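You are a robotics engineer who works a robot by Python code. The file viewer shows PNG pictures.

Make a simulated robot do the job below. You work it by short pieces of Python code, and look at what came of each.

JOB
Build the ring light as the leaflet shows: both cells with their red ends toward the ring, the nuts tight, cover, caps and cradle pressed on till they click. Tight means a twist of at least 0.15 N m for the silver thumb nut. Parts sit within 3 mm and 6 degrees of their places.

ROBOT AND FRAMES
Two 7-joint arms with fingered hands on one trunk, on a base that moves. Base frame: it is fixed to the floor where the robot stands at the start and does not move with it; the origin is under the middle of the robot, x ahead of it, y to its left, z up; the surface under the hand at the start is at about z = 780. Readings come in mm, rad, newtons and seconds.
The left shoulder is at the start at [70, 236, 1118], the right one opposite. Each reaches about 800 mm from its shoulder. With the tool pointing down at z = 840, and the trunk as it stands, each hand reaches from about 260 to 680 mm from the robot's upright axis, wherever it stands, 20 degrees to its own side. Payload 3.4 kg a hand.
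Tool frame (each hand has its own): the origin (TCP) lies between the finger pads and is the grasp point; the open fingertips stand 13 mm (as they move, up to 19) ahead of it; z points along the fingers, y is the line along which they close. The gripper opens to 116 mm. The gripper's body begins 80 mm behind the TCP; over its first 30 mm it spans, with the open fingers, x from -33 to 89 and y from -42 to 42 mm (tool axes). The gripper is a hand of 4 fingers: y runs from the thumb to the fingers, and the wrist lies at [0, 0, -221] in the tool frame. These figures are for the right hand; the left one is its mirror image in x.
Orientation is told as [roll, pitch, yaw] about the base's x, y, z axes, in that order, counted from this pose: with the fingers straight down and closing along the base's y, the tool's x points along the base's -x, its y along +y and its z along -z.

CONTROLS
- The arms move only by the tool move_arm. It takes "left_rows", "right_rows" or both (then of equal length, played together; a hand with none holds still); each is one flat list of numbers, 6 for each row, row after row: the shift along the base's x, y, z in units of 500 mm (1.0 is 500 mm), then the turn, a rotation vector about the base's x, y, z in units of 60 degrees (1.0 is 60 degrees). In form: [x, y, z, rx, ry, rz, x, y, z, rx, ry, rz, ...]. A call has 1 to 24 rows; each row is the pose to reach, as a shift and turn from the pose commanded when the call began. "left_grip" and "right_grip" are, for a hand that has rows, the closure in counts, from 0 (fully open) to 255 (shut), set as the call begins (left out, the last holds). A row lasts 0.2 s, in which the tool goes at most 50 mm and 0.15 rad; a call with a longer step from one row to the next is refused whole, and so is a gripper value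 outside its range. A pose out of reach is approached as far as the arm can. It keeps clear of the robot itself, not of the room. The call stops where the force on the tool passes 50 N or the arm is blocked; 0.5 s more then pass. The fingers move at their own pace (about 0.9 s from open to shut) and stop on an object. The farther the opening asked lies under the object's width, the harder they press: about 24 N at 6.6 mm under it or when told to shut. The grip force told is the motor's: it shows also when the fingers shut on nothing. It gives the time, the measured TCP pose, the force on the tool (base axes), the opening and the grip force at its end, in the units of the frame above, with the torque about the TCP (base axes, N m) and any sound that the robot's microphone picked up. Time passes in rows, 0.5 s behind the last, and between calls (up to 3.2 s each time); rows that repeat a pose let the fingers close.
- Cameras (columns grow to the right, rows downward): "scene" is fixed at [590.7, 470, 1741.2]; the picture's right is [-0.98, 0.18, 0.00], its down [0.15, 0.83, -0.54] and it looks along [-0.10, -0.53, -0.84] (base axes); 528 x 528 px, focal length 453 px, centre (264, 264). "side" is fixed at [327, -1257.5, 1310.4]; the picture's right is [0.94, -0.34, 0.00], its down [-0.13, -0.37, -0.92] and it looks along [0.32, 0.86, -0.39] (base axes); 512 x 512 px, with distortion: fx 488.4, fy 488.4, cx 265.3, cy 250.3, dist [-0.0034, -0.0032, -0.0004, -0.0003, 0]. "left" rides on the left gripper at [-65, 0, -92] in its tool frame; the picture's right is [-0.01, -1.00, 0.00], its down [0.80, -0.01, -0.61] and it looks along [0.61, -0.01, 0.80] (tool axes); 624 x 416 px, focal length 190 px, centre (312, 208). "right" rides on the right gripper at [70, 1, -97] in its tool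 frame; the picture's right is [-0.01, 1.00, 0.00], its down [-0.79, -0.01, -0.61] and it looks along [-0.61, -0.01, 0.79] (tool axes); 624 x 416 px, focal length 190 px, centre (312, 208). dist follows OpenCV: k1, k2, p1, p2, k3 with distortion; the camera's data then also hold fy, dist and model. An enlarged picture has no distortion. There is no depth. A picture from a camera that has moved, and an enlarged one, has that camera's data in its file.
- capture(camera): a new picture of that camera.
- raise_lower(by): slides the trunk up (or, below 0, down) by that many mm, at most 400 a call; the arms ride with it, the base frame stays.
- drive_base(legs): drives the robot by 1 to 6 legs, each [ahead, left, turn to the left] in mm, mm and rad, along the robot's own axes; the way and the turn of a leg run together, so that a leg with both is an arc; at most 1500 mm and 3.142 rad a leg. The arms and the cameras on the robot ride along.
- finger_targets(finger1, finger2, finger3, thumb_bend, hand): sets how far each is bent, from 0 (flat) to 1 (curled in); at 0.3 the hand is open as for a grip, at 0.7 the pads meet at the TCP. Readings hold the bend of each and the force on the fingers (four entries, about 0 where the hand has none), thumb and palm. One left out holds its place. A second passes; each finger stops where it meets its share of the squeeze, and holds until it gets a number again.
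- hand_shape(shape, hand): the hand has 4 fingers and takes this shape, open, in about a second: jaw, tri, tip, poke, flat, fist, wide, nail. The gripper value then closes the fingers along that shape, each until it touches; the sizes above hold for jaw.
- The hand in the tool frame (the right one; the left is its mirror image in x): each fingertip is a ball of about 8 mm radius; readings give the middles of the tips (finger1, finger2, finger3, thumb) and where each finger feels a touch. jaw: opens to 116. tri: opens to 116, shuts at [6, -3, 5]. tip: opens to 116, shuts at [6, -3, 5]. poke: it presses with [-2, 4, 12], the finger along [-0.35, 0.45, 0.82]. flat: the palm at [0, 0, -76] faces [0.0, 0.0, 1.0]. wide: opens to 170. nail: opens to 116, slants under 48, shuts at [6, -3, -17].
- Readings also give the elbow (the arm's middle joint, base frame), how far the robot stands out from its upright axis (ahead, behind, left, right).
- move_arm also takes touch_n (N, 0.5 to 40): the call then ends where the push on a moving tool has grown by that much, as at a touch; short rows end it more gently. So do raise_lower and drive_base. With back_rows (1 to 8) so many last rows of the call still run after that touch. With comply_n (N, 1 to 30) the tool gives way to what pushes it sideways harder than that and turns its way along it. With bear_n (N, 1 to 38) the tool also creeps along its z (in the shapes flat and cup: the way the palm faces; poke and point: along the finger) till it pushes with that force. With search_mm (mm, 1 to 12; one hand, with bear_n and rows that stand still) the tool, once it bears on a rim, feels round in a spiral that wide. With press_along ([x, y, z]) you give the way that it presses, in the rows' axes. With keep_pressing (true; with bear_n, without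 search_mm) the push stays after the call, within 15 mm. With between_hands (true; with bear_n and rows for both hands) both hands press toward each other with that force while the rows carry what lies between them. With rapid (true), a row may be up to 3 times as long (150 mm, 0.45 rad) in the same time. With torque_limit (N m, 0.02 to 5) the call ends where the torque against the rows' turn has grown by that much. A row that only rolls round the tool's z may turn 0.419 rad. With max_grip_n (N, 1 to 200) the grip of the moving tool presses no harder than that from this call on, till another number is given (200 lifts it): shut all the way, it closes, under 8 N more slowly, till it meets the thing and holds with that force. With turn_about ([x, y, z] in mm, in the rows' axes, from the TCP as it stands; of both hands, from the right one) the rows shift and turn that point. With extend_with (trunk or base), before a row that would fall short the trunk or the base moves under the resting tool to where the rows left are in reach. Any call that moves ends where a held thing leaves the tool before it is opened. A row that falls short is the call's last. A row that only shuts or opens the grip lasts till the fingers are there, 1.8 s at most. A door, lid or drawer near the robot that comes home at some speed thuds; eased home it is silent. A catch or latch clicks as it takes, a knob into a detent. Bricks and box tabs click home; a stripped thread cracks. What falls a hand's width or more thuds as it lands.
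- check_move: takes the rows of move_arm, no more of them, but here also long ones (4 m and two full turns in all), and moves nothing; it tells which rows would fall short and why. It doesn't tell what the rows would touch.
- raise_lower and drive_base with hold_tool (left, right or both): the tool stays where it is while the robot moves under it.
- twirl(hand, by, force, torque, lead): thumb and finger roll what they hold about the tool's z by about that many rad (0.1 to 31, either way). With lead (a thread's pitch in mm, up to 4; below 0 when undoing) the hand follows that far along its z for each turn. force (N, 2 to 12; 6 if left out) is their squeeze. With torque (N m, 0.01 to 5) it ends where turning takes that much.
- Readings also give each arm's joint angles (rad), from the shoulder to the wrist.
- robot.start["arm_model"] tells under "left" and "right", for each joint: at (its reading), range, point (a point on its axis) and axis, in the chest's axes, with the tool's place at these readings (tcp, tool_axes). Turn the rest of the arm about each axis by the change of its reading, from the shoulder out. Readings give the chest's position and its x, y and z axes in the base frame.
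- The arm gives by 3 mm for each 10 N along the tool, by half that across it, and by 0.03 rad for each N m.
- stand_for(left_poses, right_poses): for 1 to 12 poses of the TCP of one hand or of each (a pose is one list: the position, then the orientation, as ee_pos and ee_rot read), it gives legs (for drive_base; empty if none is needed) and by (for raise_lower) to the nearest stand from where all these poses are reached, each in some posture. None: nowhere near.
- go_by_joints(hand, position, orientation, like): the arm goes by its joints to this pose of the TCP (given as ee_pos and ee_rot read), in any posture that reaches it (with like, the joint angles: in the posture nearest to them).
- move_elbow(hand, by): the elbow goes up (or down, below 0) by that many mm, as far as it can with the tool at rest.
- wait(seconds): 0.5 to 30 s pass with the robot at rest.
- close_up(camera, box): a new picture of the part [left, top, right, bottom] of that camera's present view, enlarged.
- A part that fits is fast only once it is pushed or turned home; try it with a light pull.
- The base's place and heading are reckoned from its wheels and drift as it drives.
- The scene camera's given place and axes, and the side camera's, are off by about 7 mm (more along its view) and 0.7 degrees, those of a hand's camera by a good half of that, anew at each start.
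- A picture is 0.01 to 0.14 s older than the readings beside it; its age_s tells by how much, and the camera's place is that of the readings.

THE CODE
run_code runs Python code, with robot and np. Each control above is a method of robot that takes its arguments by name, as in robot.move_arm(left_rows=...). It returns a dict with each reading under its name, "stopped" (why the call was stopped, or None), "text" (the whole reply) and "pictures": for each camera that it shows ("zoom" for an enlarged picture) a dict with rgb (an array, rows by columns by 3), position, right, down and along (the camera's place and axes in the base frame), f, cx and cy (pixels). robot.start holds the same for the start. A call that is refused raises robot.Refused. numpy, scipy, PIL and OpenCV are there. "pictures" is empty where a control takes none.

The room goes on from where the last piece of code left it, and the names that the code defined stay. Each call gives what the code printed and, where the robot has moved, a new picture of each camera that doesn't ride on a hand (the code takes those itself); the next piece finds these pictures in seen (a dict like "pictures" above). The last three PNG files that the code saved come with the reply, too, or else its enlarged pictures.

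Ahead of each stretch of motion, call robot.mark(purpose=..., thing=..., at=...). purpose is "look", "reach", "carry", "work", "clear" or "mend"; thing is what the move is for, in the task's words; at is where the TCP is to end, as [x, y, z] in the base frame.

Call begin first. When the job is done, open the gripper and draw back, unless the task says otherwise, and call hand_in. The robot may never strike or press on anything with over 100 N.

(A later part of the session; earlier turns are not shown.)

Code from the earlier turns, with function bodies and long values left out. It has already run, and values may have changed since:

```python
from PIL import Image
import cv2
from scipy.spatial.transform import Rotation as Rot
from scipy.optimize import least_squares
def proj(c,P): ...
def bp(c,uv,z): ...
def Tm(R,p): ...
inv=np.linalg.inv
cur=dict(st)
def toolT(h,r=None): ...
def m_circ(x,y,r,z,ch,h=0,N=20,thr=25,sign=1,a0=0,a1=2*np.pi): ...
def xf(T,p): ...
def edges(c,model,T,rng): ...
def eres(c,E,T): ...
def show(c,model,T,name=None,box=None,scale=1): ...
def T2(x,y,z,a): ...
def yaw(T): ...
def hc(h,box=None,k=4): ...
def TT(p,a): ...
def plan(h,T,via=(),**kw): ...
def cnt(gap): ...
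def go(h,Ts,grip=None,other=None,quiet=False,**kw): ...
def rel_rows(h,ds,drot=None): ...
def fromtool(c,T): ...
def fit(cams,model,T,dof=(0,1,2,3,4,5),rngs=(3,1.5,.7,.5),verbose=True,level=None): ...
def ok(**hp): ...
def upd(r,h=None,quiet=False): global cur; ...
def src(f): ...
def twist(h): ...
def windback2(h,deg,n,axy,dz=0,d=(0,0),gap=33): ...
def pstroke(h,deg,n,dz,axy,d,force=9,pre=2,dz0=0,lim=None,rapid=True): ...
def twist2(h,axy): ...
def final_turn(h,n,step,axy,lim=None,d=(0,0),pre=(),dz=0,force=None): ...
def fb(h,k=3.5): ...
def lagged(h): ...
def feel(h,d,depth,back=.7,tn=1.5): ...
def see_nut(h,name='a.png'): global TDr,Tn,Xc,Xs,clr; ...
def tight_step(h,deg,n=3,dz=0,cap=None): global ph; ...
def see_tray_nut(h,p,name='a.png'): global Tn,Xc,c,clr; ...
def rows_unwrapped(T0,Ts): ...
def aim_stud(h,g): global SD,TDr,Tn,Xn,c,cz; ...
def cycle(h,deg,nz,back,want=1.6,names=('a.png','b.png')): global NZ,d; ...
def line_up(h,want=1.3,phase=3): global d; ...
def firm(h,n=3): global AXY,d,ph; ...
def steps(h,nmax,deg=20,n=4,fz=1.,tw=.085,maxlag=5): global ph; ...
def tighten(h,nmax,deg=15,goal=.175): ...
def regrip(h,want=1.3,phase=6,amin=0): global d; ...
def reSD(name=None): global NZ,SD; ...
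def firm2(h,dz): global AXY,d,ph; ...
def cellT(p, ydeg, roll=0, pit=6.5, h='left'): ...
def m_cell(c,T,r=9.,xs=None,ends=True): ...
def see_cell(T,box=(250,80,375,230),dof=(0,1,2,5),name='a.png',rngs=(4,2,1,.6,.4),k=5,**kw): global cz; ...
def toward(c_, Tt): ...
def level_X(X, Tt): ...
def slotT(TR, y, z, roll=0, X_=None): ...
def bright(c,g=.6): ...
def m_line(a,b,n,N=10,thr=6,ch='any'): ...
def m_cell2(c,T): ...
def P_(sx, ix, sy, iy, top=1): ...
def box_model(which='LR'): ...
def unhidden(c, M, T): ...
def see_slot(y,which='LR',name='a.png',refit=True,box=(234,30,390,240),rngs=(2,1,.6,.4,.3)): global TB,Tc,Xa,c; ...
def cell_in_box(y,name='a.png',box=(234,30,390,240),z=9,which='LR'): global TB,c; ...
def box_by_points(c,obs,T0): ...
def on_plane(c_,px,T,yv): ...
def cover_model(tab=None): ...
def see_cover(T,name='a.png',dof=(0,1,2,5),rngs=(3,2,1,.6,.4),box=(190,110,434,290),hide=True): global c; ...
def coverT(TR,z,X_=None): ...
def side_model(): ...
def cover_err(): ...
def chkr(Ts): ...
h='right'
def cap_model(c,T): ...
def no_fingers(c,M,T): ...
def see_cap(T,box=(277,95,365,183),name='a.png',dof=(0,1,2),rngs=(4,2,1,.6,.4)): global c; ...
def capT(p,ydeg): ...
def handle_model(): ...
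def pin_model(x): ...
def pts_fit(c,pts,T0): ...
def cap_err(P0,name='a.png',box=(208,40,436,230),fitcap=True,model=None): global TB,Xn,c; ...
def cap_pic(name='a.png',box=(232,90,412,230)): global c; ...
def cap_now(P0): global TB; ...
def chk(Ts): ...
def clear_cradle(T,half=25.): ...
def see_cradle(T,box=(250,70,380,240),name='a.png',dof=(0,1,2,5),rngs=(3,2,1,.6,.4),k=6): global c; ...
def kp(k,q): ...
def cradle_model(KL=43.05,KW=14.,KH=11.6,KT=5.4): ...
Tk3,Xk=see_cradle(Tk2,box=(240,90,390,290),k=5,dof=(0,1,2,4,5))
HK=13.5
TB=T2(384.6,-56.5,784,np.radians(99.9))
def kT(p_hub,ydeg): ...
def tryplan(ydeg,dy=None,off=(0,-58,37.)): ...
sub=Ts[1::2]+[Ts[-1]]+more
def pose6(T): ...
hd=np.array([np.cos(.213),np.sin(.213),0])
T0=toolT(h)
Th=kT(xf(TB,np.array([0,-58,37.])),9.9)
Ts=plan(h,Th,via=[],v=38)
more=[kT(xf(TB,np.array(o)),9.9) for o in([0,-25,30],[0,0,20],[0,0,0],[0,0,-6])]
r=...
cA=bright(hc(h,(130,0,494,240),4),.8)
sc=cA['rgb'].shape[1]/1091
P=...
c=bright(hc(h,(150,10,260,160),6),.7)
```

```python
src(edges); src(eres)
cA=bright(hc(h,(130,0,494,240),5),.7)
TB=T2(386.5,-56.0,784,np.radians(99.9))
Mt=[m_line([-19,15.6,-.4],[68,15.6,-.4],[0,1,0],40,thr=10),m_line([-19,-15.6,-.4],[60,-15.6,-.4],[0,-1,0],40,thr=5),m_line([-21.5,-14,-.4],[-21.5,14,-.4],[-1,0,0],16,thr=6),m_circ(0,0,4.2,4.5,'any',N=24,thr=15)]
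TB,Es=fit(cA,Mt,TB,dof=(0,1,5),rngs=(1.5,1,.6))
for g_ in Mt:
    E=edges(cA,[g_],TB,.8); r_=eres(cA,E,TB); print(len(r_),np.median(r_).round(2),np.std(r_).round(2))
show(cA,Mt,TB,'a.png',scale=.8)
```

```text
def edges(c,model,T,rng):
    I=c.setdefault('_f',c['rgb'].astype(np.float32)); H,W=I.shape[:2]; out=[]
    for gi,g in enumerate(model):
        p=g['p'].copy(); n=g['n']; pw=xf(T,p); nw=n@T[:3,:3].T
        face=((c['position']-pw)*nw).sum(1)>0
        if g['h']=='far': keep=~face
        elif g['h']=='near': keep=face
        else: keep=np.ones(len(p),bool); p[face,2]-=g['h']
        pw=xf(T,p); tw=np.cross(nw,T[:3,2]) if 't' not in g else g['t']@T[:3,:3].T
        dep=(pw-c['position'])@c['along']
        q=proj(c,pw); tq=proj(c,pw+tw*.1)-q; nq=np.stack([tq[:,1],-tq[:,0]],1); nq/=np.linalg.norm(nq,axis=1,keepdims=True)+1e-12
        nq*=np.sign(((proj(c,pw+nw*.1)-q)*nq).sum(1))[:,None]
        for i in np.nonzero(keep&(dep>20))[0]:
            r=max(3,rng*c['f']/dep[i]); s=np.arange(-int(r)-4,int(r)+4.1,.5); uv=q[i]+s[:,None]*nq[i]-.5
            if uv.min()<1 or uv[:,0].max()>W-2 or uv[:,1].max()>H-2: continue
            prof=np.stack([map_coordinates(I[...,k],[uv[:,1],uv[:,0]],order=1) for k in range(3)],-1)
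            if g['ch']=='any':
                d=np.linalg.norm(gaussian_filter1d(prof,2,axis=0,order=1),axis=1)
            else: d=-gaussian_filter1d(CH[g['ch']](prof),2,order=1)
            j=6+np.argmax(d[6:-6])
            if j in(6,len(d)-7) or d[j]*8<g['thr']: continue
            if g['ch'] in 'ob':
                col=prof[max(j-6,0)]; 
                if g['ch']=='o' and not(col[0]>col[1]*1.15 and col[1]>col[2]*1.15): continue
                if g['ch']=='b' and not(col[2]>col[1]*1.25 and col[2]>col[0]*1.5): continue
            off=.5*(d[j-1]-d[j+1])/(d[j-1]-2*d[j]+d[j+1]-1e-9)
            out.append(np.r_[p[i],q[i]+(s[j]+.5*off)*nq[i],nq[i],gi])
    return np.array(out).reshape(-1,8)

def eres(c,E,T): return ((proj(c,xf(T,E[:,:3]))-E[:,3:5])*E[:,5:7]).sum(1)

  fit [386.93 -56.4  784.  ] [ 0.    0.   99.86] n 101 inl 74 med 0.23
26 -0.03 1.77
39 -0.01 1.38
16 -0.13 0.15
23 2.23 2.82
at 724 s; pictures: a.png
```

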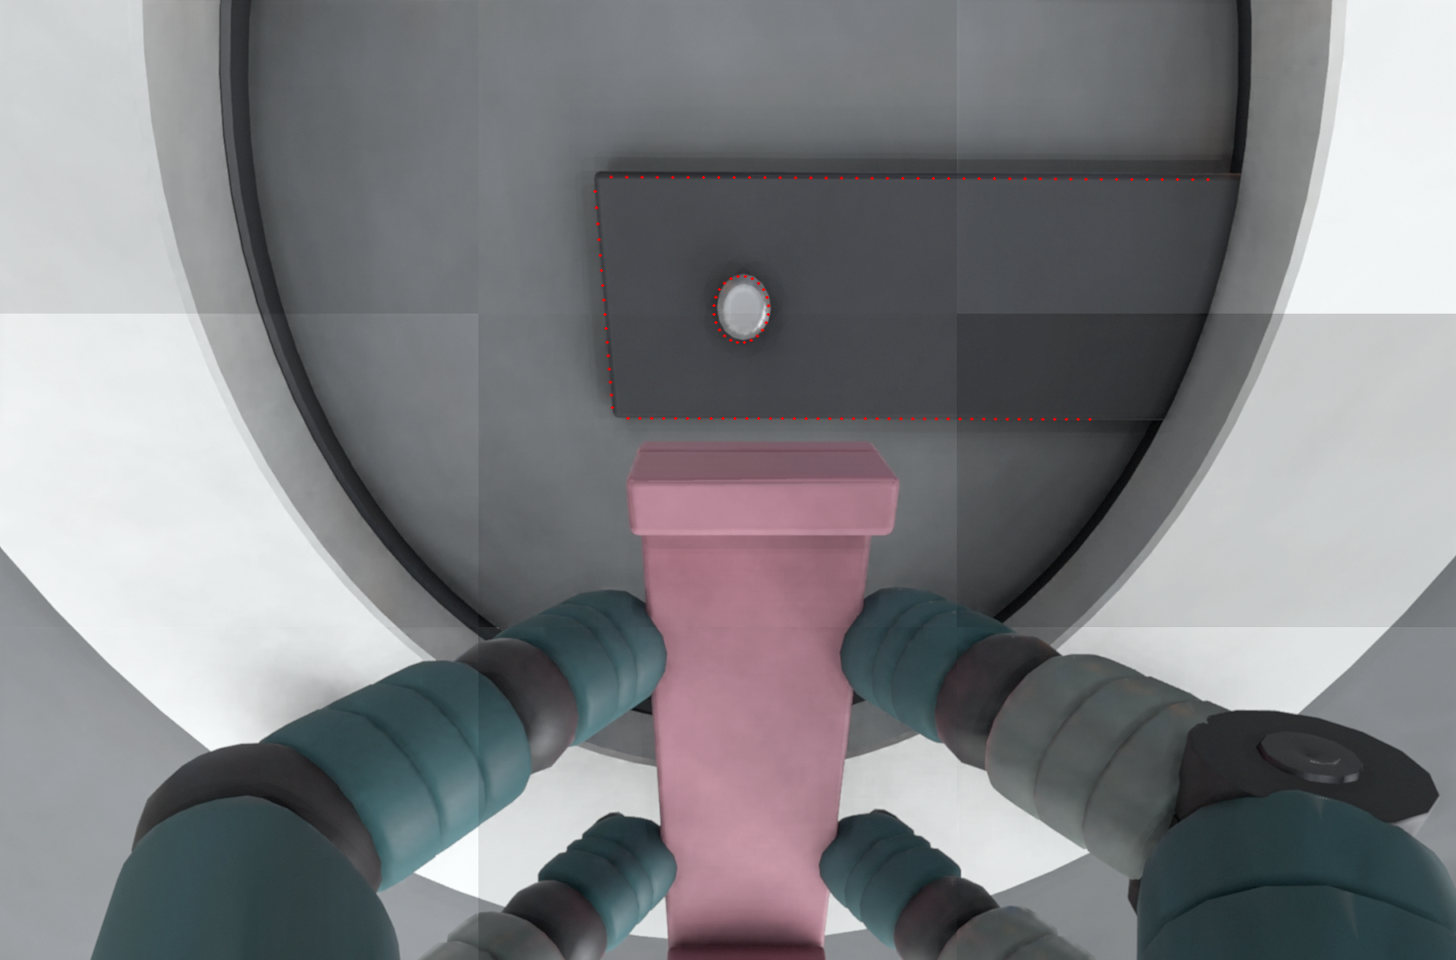

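```python
TB,_=fit(cA,[m_circ(0,0,3.95,4.5,'any',N=32,thr=15)],TB,dof=(0,1),rngs=(.8,.5,.4)); TBA=TB.copy()
def cal_circ(c,r0,z,rng,name):
    g_=m_circ(0,0,r0,z,'any',N=200,thr=15); M=no_fingers(c,[g_],TB); E=edges(c,M,TB,rng)
    P=xf(inv(TB),bp(c,E[:,3:5],TB[2,3]+z)); a=np.degrees(np.arctan2(P[:,1],P[:,0])); k=(P[:,1]>-48)&~((abs(P[:,1])<18)&(P[:,0]>0)); P=P[k]
    s=least_squares(lambda v:np.hypot(P[:,0]-v[0],P[:,1]-v[1])-v[2],[0,0,r0],loss='cauchy',f_scale=.2); print(name,s.x,len(P),np.median(abs(s.fun)).round(2)); return s.x,P
ca,Pa=cal_circ(cA,73.9,-3.5,1.3,'mat edge')
cb,Pb=cal_circ(cA,76.3,0,1.1,'wall foot')
cc,Pc=cal_circ(cA,76.3,17.6,1.3,'wall top')
cd,Pd=cal_circ(cA,75,16.3,1.3,'wall top2')
for g_,z in((Mt[0],0),(Mt[1],0),(Mt[2],0)):
    E=edges(cA,[g_],TB,1); print(np.median(xf(inv(TB),bp(cA,E[:,3:5],784-.4)),axis=0))
show(cA,[m_circ(ca[0],ca[1],ca[2],-3.5,'any',N=120),m_circ(cb[0],cb[1],cb[2],0,'any',N=120),m_circ(cc[0],cc[1],cc[2],17.6,'any',N=120),m_circ(0,0,3.95,4.5,'any',N=32)],TB,'b.png',scale=.8)
Tk4,Xk4=see_cradle(fromtool(cA,Xk),box=(240,90,390,290),k=5,dof=(0,1,2,4,5),rngs=(2,1,.6,.4))
```

```text
fit [386.74 -56.04 784.  ] [ 0.    0.   99.86] n 32 inl 17 med 0.88
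mat edge [-0.03  0.35 73.9 ] 58 0.02
wall foot [-1.08  0.09 75.09] 36 0.02
wall top [-0.31  0.07 75.52] 54 0.04
wall top2 [-0.14 -2.07 75.25] 28 0.13
[24.54 15.52 -0.4 ]
[ 20.52 -15.73  -0.4 ]
[-21.89  -0.02  -0.4 ]
  fit [439.62 -45.99 834.71] [-0.07  0.14  9.88] n 78 inl 64 med 0.3
  cradle in tool [-0.73 -0.32  5.07] long axis [-1.   -0.02  0.01] normal [-0.01  0.   -1.  ]
at 724 s; pictures: b.png, a.png
```

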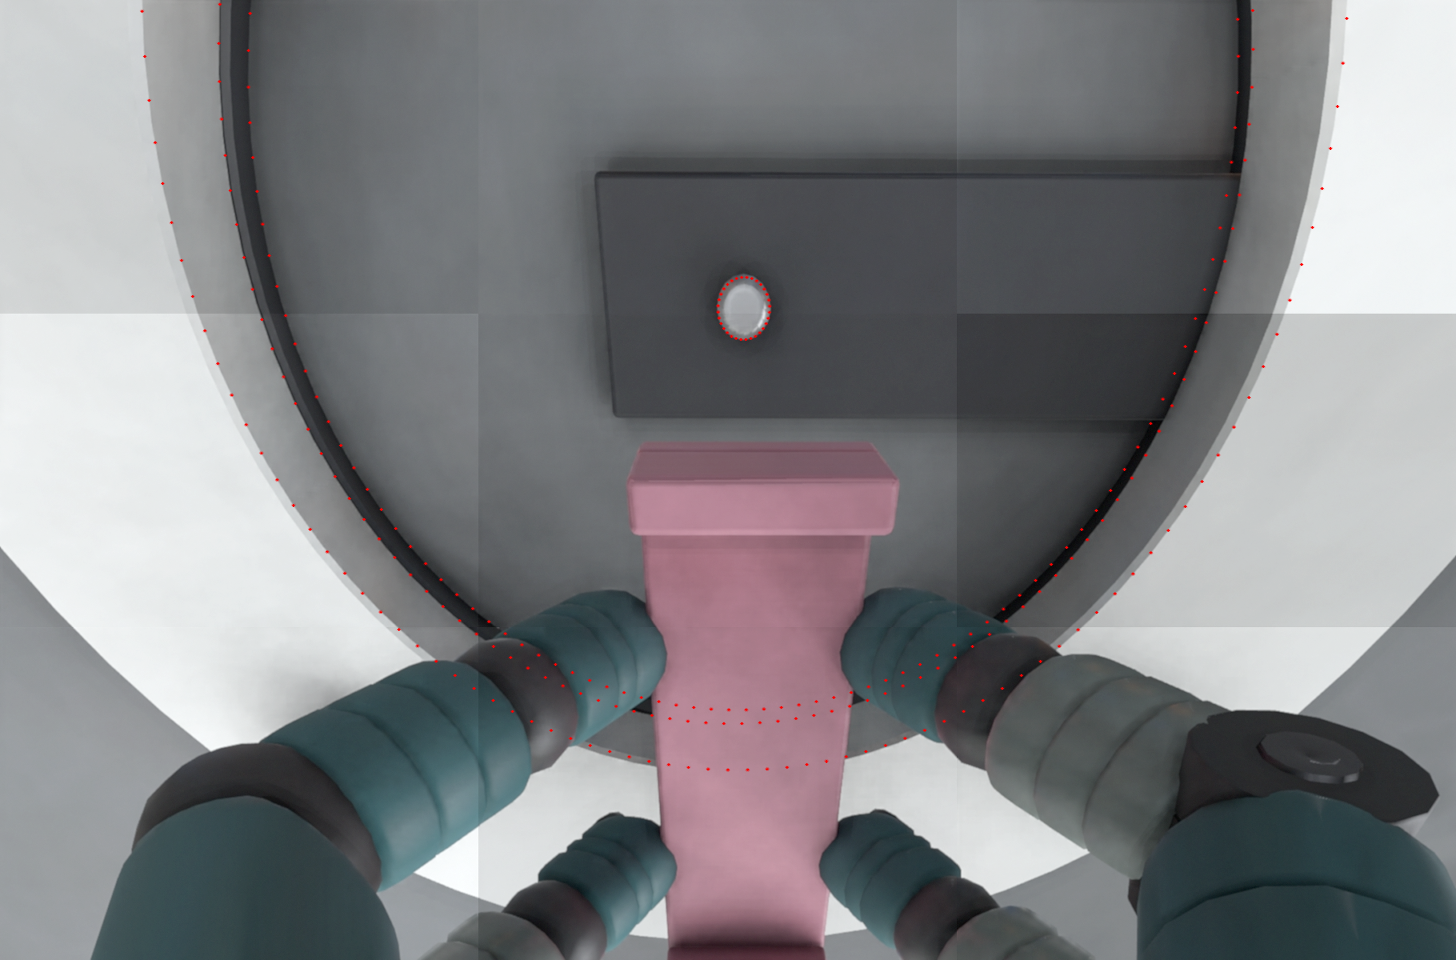

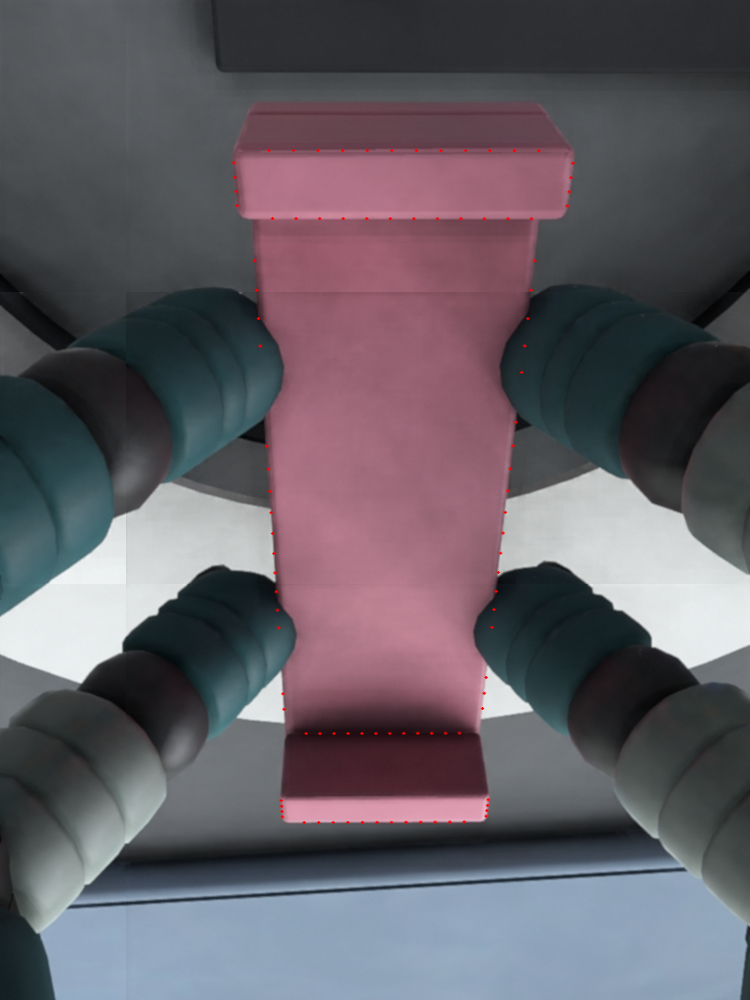

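```python
Xk=Xk4.copy()
def inner_model():
    return [m_circ(-.03,.2,73.9,-3.5,'any',N=160,thr=15),m_circ(-.31,.07,75.52,17.6,'any',N=160,thr=15),
            m_line([24,15.9,-.8],[68,15.9,-.8],[0,1,0],20,thr=8),m_line([24,-15.73,-.4],[68,-15.73,-.4],[0,-1,0],20,thr=5)]
def drop(M,keep):
    out=[]
    for g_ in M:
        k=keep(g_['p'])
        if k.any(): out.append({**g_,**{n_:g_[n_][k] for n_ in('p','n','t') if n_ in g_}})
    return out
def hand_mask(c):
    # what the hand and the cradle cover, from their known places in the picture
    H,W=c['rgb'].shape[:2]; m=np.zeros((H,W),np.uint8); Tt=fromtool(c,np.eye(4))
    for x in(19,-19):
        for s in(1,-1):
            ch=np.array([[x,s*19.5,4.3],[x,s*31,-16],[x,s*42,-40],[x,s*36,-76]])
            for a,b in zip(ch[:-1],ch[1:]):
                for t in np.linspace(0,1,14):
                    P=xf(Tt,a+(b-a)*t); dep=(P-c['position'])@c['along']; q=proj(c,P); cv2.circle(m,(int(q[0]),int(q[1])),int(c['f']*(12+(3 if a[2]<-10 else 0))/dep),1,-1)
    P=xf(fromtool(c,Xk),np.array([[x,y,z] for x in(-45,45) for y in(-16,16) for z in(-6,13)],float)); cv2.fillConvexPoly(m,cv2.convexHull(proj(c,P).astype(np.int32)),1)
    return m>0
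def hub_err(name='a.png',rngs=(2.5,1.5,.9,.5,.4),refit=True):
    global c,TB,Xk
    if refit: _,Xk=see_cradle(fromtool(hc(h,(300,100,320,120),1),Xk),box=(240,90,390,290),k=5,dof=(0,1,2,3,4,5) if refit=='full' else (0,1,2,4,5),rngs=(2,1,.6,.4),name=None)
    c=bright(hc(h,(100,0,524,300),4),.7); hm=hand_mask(c); H,W=hm.shape
    for rg in rngs:
        def keep(p):
            q=proj(c,xf(TB,p)).round().astype(int); ins=(q[:,0]>=0)&(q[:,0]<W)&(q[:,1]>=0)&(q[:,1]<H); q=np.clip(q,0,[W-1,H-1])
            return ins&~hm[q[:,1],q[:,0]]&~((abs(p[:,1])<19)&(p[:,0]>68)&(p[:,2]<-3))
        M=drop(inner_model(),keep); TB,_=fit(c,M,TB,dof=(0,1,5) if rg>2 else (0,1,2,5),rngs=(rg,),verbose=rg==rngs[-1])
    K=inv(TB)@fromtool(c,Xk); e=xf(K,np.array([0,0,-HK])); a=np.degrees(yaw(K))+90
    print('  hub bottom - pin foot',e,'yaw off',round(a,2),'tilt',np.degrees(K[:2,2]))
    if name: show(c,M,TB,name,scale=.8)
    return e,a
cref=cA
Tg=toward(cA,kT(xf(TB,np.array([0,0,12.5])),9.86))
T0=toolT(h); Ts=plan(h,Tg,via=[Tg[:3,3]+TB[:3,:3]@[0,-6,16]],v=22,rnd=18); print(len(Ts),ok(right=Ts)); print(np.round([xf(inv(TB)@T@Xk,np.array([0,0,-HK])) for T in Ts]))
r=go(h,Ts)
e,a=hub_err()
```

```text
4 ok
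[[  0. -44.  35.]
 [  0. -23.  31.]
 [ -0.  -4.  22.]
 [ -0.  -0.  12.]]
t 725.6 stopped: None ['stops so far: 3, the hardest at 78 N']
  right [385.2, -58.4, 815.4] [ 0.06 -0.63 10.77] F [-0.7, 0.4, -1.0] M [-0.01, 0.02, -0.01] gap 23.7 grip 9.6 ff [10.0, 8.8, 8.6, 0.0, 10.2, 0.0] touch [[18.3, 15.3, 4.3], [-18.8, 13.5, 4.4], [-18.6, -13.5, 4.1], [19.2, -13.2, 3.8]]
  err [ 0.91  2.34 -0.91] [ 0.09 -0.13 -0.02] q [0.363, 0.459, -1.299, 1.948, -2.681, 1.593, 2.904] chest z 1292.9
  tips [[18.8, 20.8, 4.2], [-18.6, 20.1, 3.6], [-19.0, -18.8, 3.7], [19.3, -19.4, 3.8]]
  fit [386.03 -56.73 810.7 ] [-0.1  -0.14  9.78] n 71 inl 54 med 0.32
  cradle in tool [-0.88 -0.32  5.27] long axis [-1.   -0.02  0.01] normal [-0.01  0.   -1.  ]
  fit [387.26 -55.7  782.74] [  0.     0.   101.61] n 114 inl 101 med 0.19
  hub bottom - pin foot [-0.79  1.39 14.47] yaw off -1.84 tilt [0.11 0.14]
at 726 s; pictures: scene, side, a.png
```

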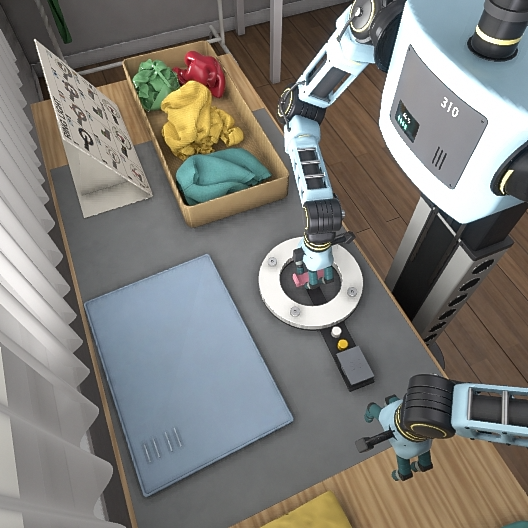

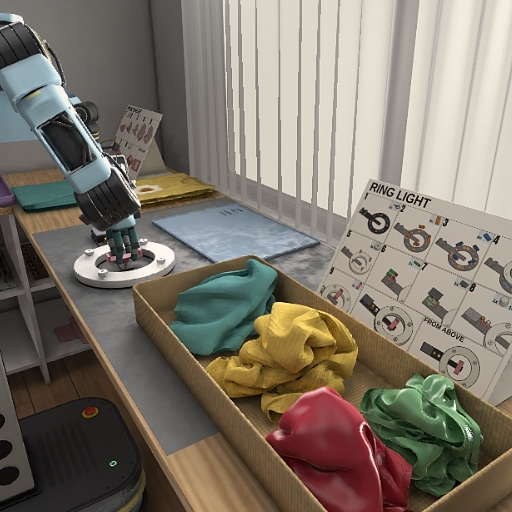

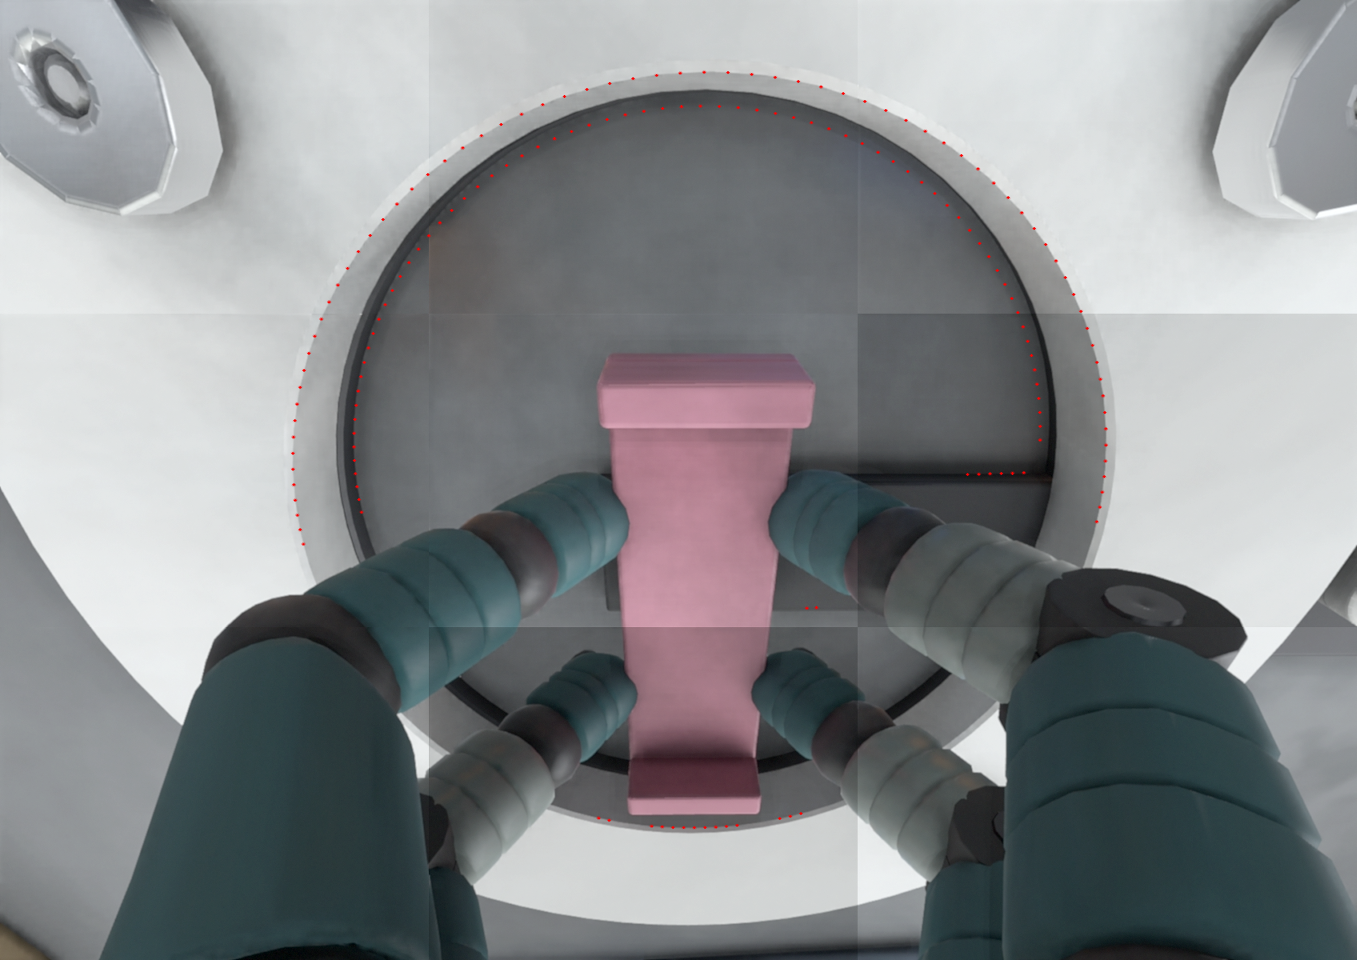

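```python
def hand_mask(c):
    I=c['rgb'].astype(float); H,W=I.shape[:2]
    fm=((I[...,1]>I[...,0]*1.22)&(I[...,1]>I[...,2]*.9))|(I[...,0]>I[...,1]*1.18); m=cv2.erode(fm.astype(np.uint8),np.ones((5,5),np.uint8)); Tt=fromtool(c,np.eye(4))
    for x in(19,-19):
        for s in(1,-1):
            ch=np.array([[x,s*19.5,4.3],[x,s*31,-16],[x,s*42,-40]])
            for a,b in zip(ch[:-1],ch[1:]):
                for t in np.linspace(0,1,14):
                    P=xf(Tt,a+(b-a)*t); dep=(P-c['position'])@c['along']; q=proj(c,P); cv2.circle(m,(int(q[0]),int(q[1])),int(c['f']*8.5/dep),1,-1)
    return cv2.dilate(m,np.ones((25,25),np.uint8))>0
def inner_model():
    return [m_circ(-1.08,.09,75.09,0,'any',N=200,thr=25),m_circ(-.03,.2,73.9,-3.5,'any',N=200,thr=12),
            m_line([18,-15.73,-.4],[68,-15.73,-.4],[0,-1,0],40,thr=4),m_line([22,15.73,-3.5],[68,15.73,-3.5],[0,1,0],24,thr=8),m_line([-21.9,-14,-.4],[-21.9,14,-.4],[-1,0,0],24,thr=4)]
def hub_err(name='a.png',refit=True):
    global c,TB,Xk
    if refit: _,Xk=see_cradle(fromtool(hc(h,(300,100,320,120),1),Xk),box=(240,90,390,290),k=5,dof=(0,1,2,4,5),rngs=(2,1,.6,.4),name=None)
    c=bright(hc(h,(170,10,454,280),5),.7); hm=hand_mask(c); H,W=hm.shape
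    def vis(M):
        def keep(p):
            q=proj(c,xf(TB,p)).round().astype(int); ins=(q[:,0]>=0)&(q[:,0]<W)&(q[:,1]>=0)&(q[:,1]<H); q=np.clip(q,0,[W-1,H-1])
            return ins&~hm[q[:,1],q[:,0]]&~((abs(p[:,1])<19)&(p[:,0]>68)&(p[:,2]<-3)&(np.hypot(p[:,0],p[:,1])>73))
        return drop(M,keep)
    TB=T2(*TB[:3,3],np.radians(99.86))
    TB,_=fit(c,vis(inner_model()[:1]),TB,dof=(0,1),rngs=(3,),verbose=False); TB,_=fit(c,vis(inner_model()[:1]),TB,dof=(0,1,2),rngs=(2,1,.5))
    M=vis(inner_model()); TB,_=fit(c,M,TB,dof=(0,1,2,5),rngs=(.5,.35,.3))
    for g_ in M:
        E=edges(c,[g_],TB,.4)
        if len(E): r_=eres(c,E,TB); print('   ',len(g_['p']),len(r_),np.median(r_).round(2),np.std(r_).round(2),end=';')
    K=inv(TB)@fromtool(c,Xk); e=xf(K,np.array([0,0,-HK])); a=np.degrees(yaw(K))+90
    print('\n  hub bottom - pin foot',e,'yaw off',round(a,2),'tilt',np.degrees(K[:2,2]))
    if name: show(c,M,TB,name,scale=.85)
    return e,a
TB=TBA.copy(); e,a=hub_err()
```

```text
fit [386.01 -56.74 810.74] [-0.1  -0.12  9.79] n 74 inl 55 med 0.34
  cradle in tool [-0.86 -0.32  5.24] long axis [-1.   -0.02  0.01] normal [-0.01  0.   -1.  ]
  fit [386.83 -55.02 783.85] [ 0.    0.   99.86] n 114 inl 114 med 0.16
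  fit [386.82 -55.03 783.85] [  0.    0.  100.5] n 177 inl 143 med 0.25
    115 115 0.03 0.27;    107 39 -0.24 2.3;    13 13 -0.04 0.27;    15 6 -2.85 0.4;    6 6 0.08 0.21;
  hub bottom - pin foot [-1.56  1.09 13.38] yaw off -0.71 tilt [0.1  0.12]
at 726 s; pictures: a.png
```

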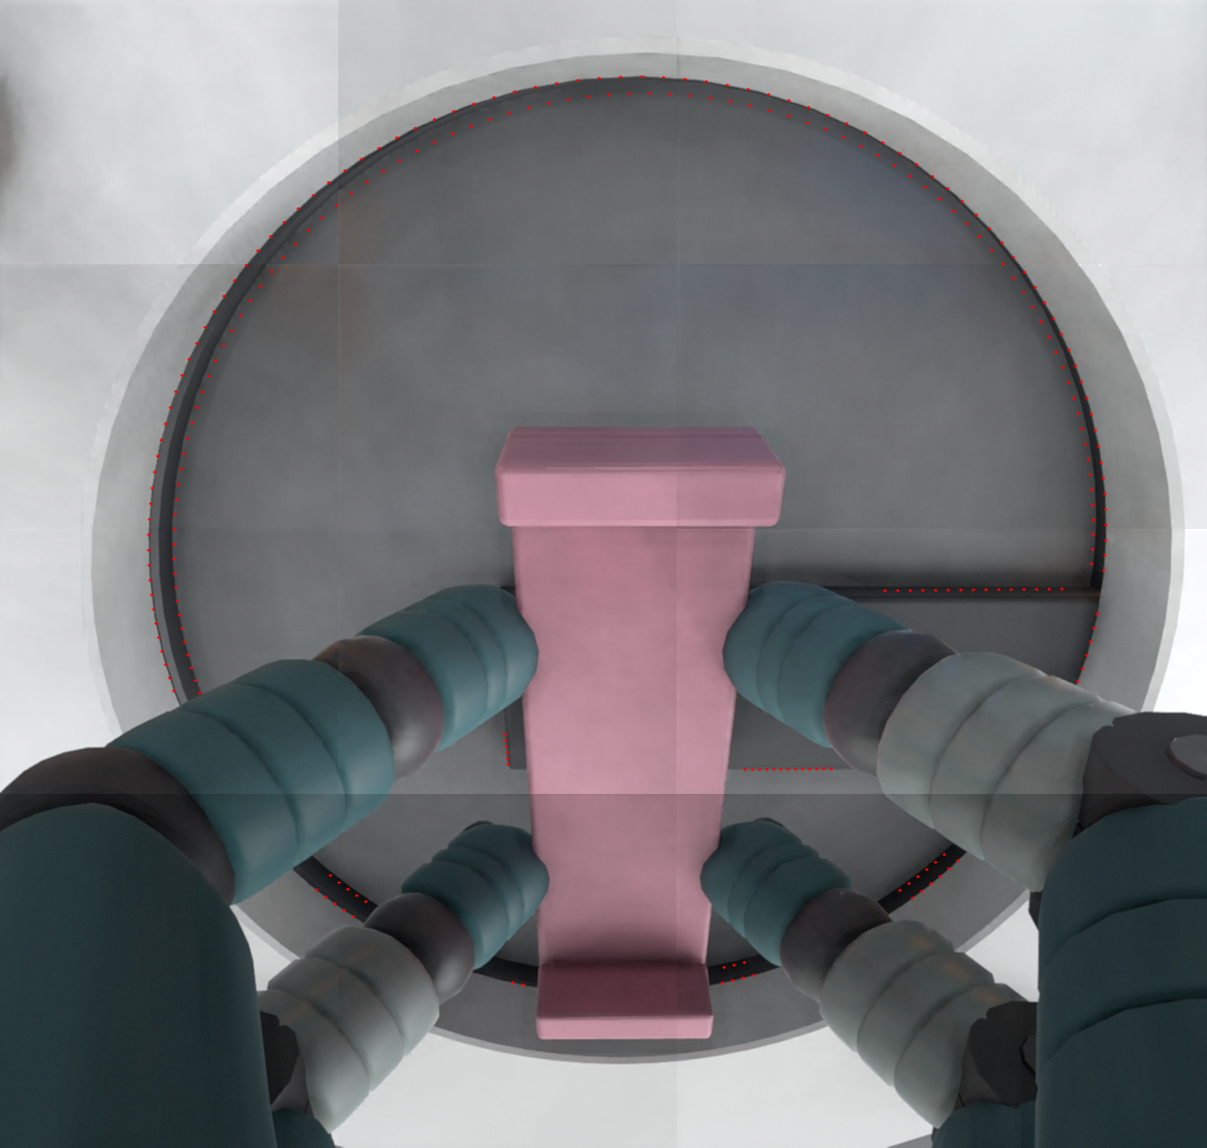

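```python
d=TB[:3,:3]@(np.array([0,0,9.5])-e)
r=go(h,rel_rows(h,[list(d*[.7,.7,.5]),list(d)]))
e,a=hub_err()
```

```text
t 726.3 stopped: None ['stops so far: 3, the hardest at 78 N']
  right [387.4, -56.5, 812.1] [-0.06 -0.63 10.77] F [0.0, -0.1, 0.6] M [0.01, 0.0, 0.0] gap 23.7 grip 9.9 ff [9.9, 8.9, 8.6, 0.0, 10.2, 0.0] touch [[18.8, 15.2, 3.7], [-18.2, 15.1, 3.4], [-18.8, -14.2, 4.0], [18.9, -13.3, 3.9]]
  err [-1.42 -0.17 -0.58] [0.11 0.02 0.  ] q [0.363, 0.45, -1.3, 1.929, -2.683, 1.581, 2.899] chest z 1292.8
  tips [[18.8, 20.8, 4.2], [-18.6, 20.1, 3.6], [-19.0, -18.8, 3.7], [19.3, -19.4, 3.8]]
  fit [385.79 -55.91 807.35] [-0.18  0.27  9.91] n 75 inl 59 med 0.24
  cradle in tool [-0.66 -0.36  4.95] long axis [-1.   -0.02  0.01] normal [-0.01  0.   -1.  ]
  fit [385.93 -55.83 784.54] [ 0.    0.   99.86] n 115 inl 115 med 0.21
  fit [385.91 -55.84 784.55] [  0.     0.   100.96] n 183 inl 150 med 0.35
    116 115 0.03 0.34;    108 33 -0.92 2.1;    15 15 -0.24 0.78;    15 15 -0.99 1.11;    6 6 -0.27 0.26;
  hub bottom - pin foot [-0.09  0.2   9.3 ] yaw off -1.05 tilt [ 0.17 -0.28]
at 726 s; pictures: scene, side, a.png
```

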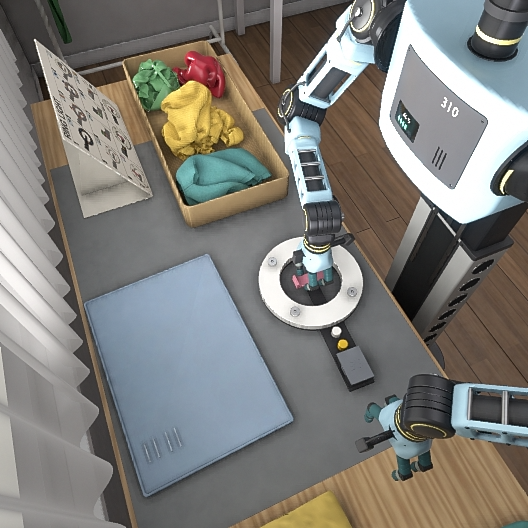

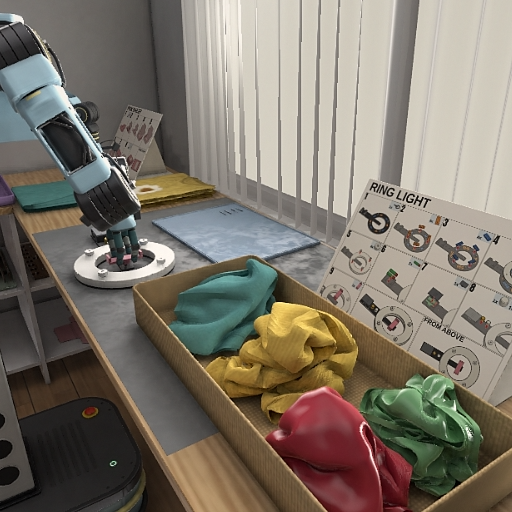

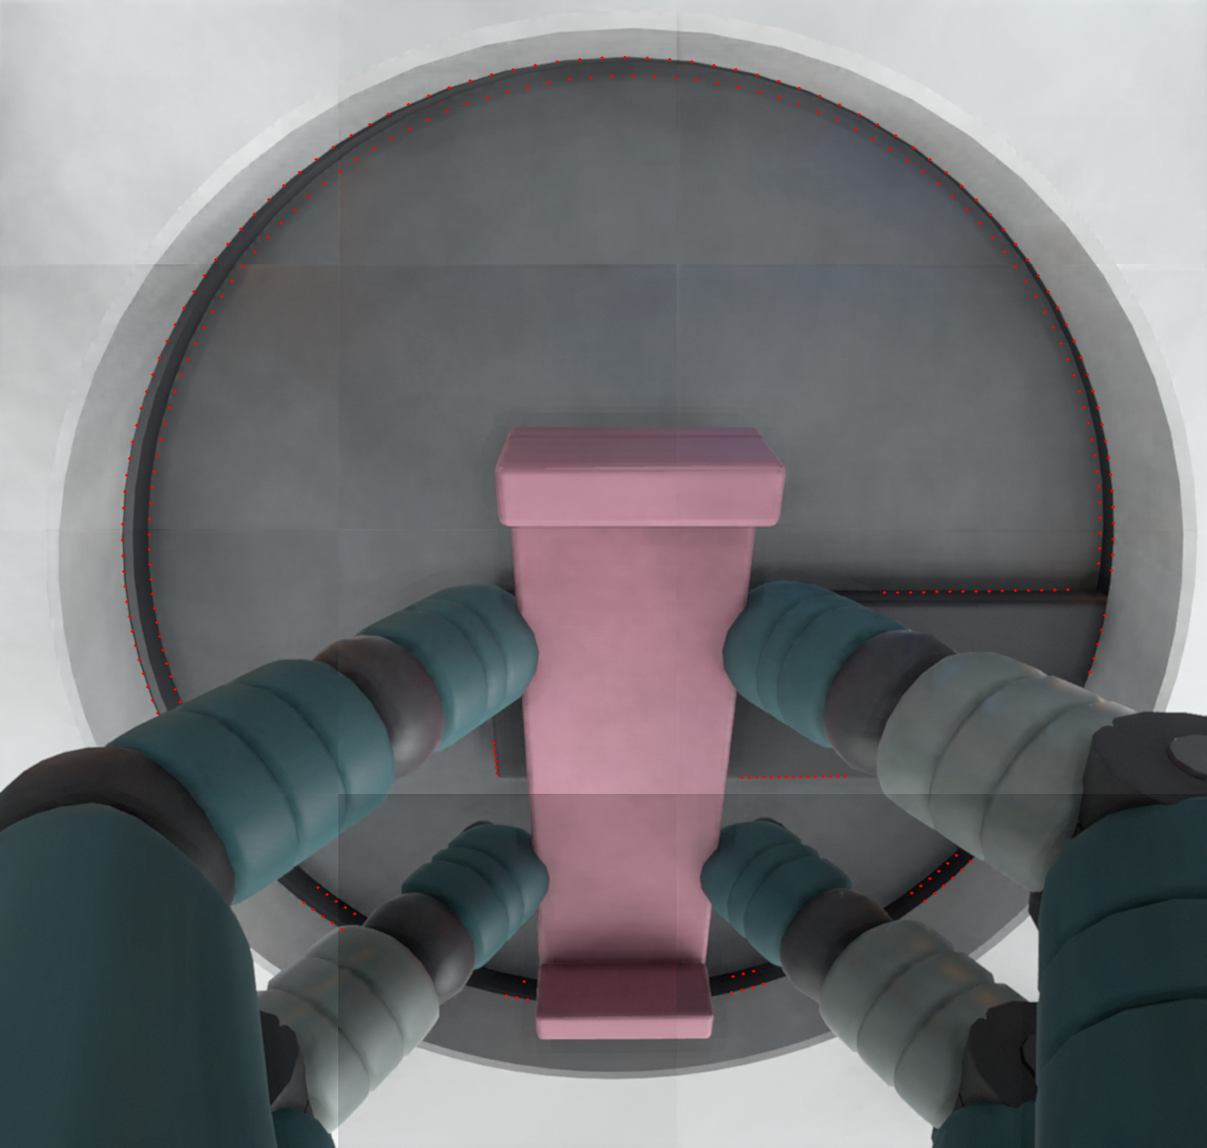

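```python
robot.mark(purpose='work',thing='pink cradle',at=[float(v) for v in toolT(h)[:3,3]-[0,0,9.3]])
z0=toolT(h)[2,3]
r=go(h,rel_rows(h,[[0,0,-z] for z in(1.5,3,4.5,6,7.5,8.8)]),touch_n=3.5)
print('down',z0-toolT(h)[2,3])
e,a=hub_err()
```

```text
t 728.2 stopped: stopped in row 6 (right hand): the force on the tool changed by as much as was asked; the commanded pose now lies on the row's line, as far along as the tool got ['stops so far: 3, the hardest at 78 N']
  right [387.7, -54.7, 805.6] [-0.06 -0.52 10.77] F [-3.1, -2.3, 1.2] M [-0.05, 0.02, -0.01] gap 24.5 grip 10.3 ff [9.0, 8.5, 9.9, 0.1, 9.8, 0.0] touch [[18.8, 14.9, 4.1], [-18.4, 14.1, 3.7], [-18.9, -14.0, 3.8], [19.1, -13.7, 4.1]]
  err [-0.3 -1.8 -2.3] [ 0.02 -0.11  0.  ] q [0.361, 0.442, -1.302, 1.899, -2.688, 1.564, 2.892] chest z 1293.9
  tips [[18.8, 20.8, 4.2], [-18.6, 18.2, 4.3], [-19.0, -18.8, 3.7], [19.3, -19.4, 3.8]]
down 6.5
  fit [387.23 -53.81 800.87] [-0.19  0.56 10.15] n 82 inl 69 med 0.21
  cradle in tool [-0.41 -0.76  4.61] long axis [-1.   -0.01  0.02] normal [-0.02  0.   -1.  ]
  fit [386.9  -54.4  784.58] [ 0.    0.   99.86] n 117 inl 117 med 0.26
  fit [386.87 -54.41 784.57] [  0.     0.   101.06] n 189 inl 149 med 0.41
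    118 115 0.01 0.38;    111 36 0.14 2.44;    19 19 0.41 0.87;    13 13 0.28 1.3;    7 7 -0.11 0.46;
  hub bottom - pin foot [ 0.47 -0.33  2.8 ] yaw off -0.91 tilt [ 0.18 -0.56]
at 728 s; pictures: scene, side, a.png
```

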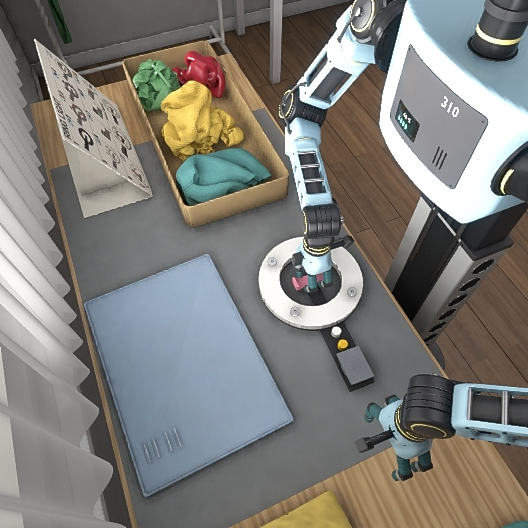

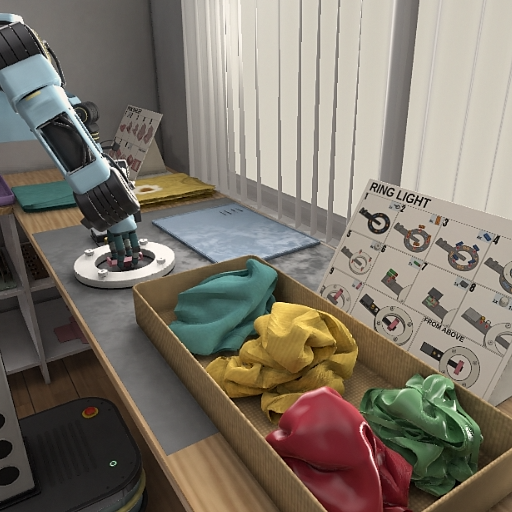

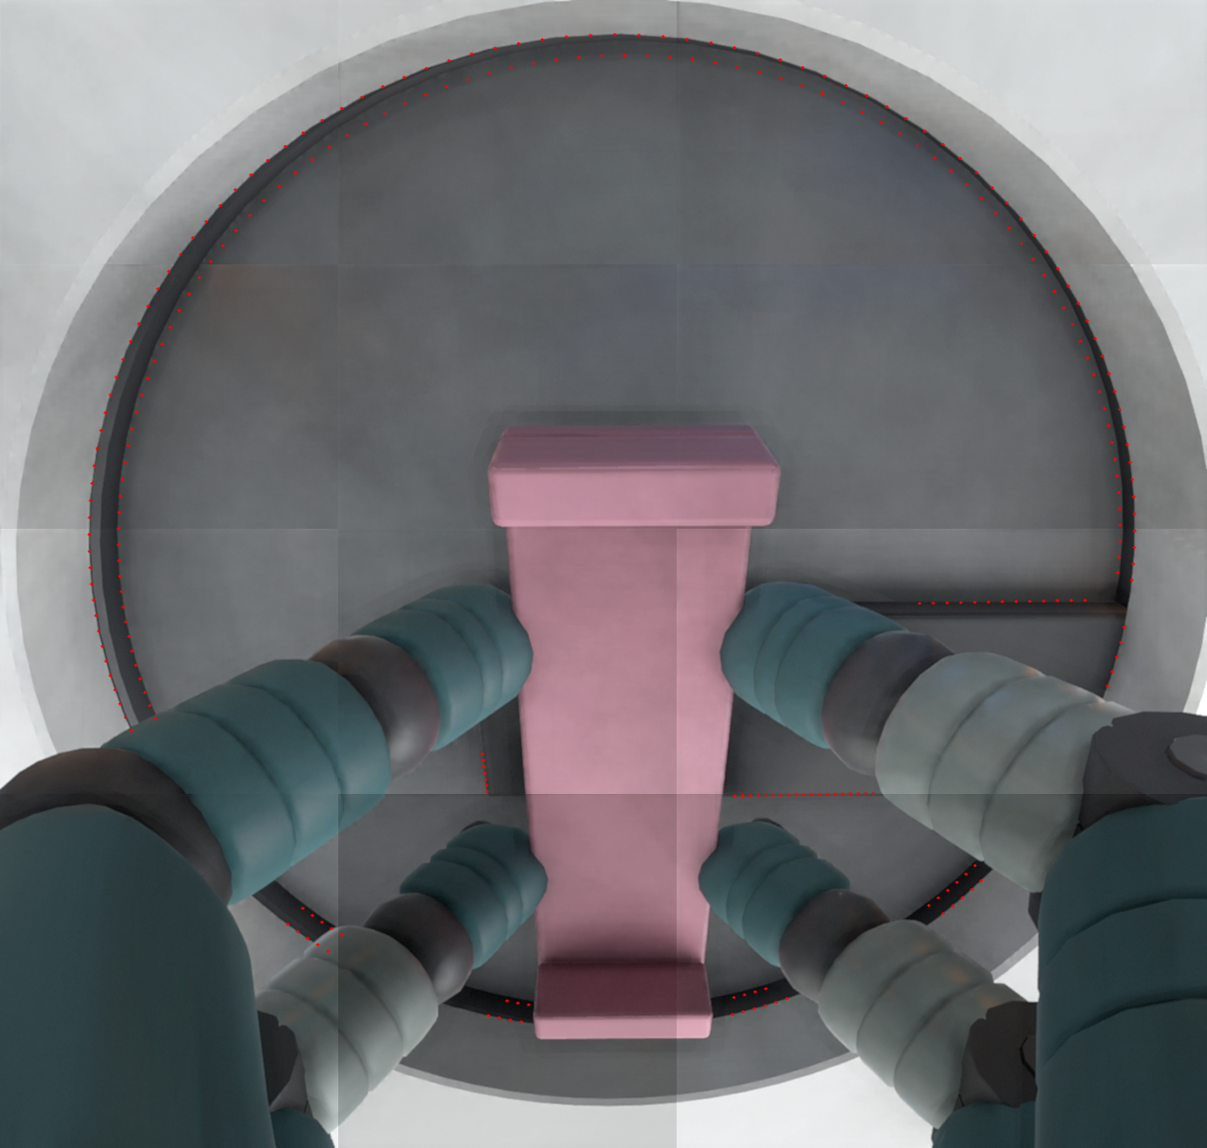

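```python
z0=toolT(h)[2,3]
r=go(h,rel_rows(h,[[-.6,-.6,-.3],[-.8,-.8,-1.5],[-.8,-.8,-2.8],[-.8,-.8,-4.1],[-.8,-.8,-5.4],[-.8,-.8,-6.6]]),touch_n=13,grip=cnt(14),max_grip_n=15)
print('down',z0-toolT(h)[2,3])
e,a=hub_err()
```

```text
t 729.6 stopped: None ['heard: snap', 'stops so far: 3, the hardest at 78 N']
  right [388.5, -55.1, 803.0] [ 0.06 -0.74 10.77] F [-0.3, -3.1, 11.4] M [-0.03, -0.02, 0.04] gap 24.2 grip 15.3 ff [13.6, 13.6, 14.7, 0.0, 14.5, 0.0] touch [[19.0, 14.6, 4.3], [-19.5, 13.5, 3.2], [-17.9, -14.0, 4.5], [20.0, -14.4, 3.0]]
  err [-1.6 -0.4 -4. ] [-0.16  0.2  -0.  ] q [0.358, 0.442, -1.304, 1.894, -2.693, 1.557, 2.892] chest z 1292.9
  tips [[19.0, 19.1, 4.2], [-18.6, 18.2, 4.3], [-19.0, -18.8, 3.7], [19.3, -19.4, 3.8]]
down 2.6000000000000227
  fit [386.71 -54.01 798.97] [-0.09  0.25 10.12] n 82 inl 67 med 0.21
  cradle in tool [-0.45 -0.91  3.83] long axis [-1.   -0.01  0.02] normal [-0.02  0.   -1.  ]
  fit [386.69 -54.08 783.81] [ 0.    0.   99.86] n 118 inl 118 med 0.22
  fit [386.68 -54.08 783.82] [  0.     0.   100.92] n 191 inl 151 med 0.33
    118 117 0.07 0.3;    111 35 -0.2 2.27;    20 20 -0.12 1.11;    12 12 -1.04 1.0;    9 9 0.04 0.65;
  hub bottom - pin foot [0.04 0.01 1.65] yaw off -0.8 tilt [ 0.09 -0.25]
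at 730 s; pictures: scene, side, a.png
```

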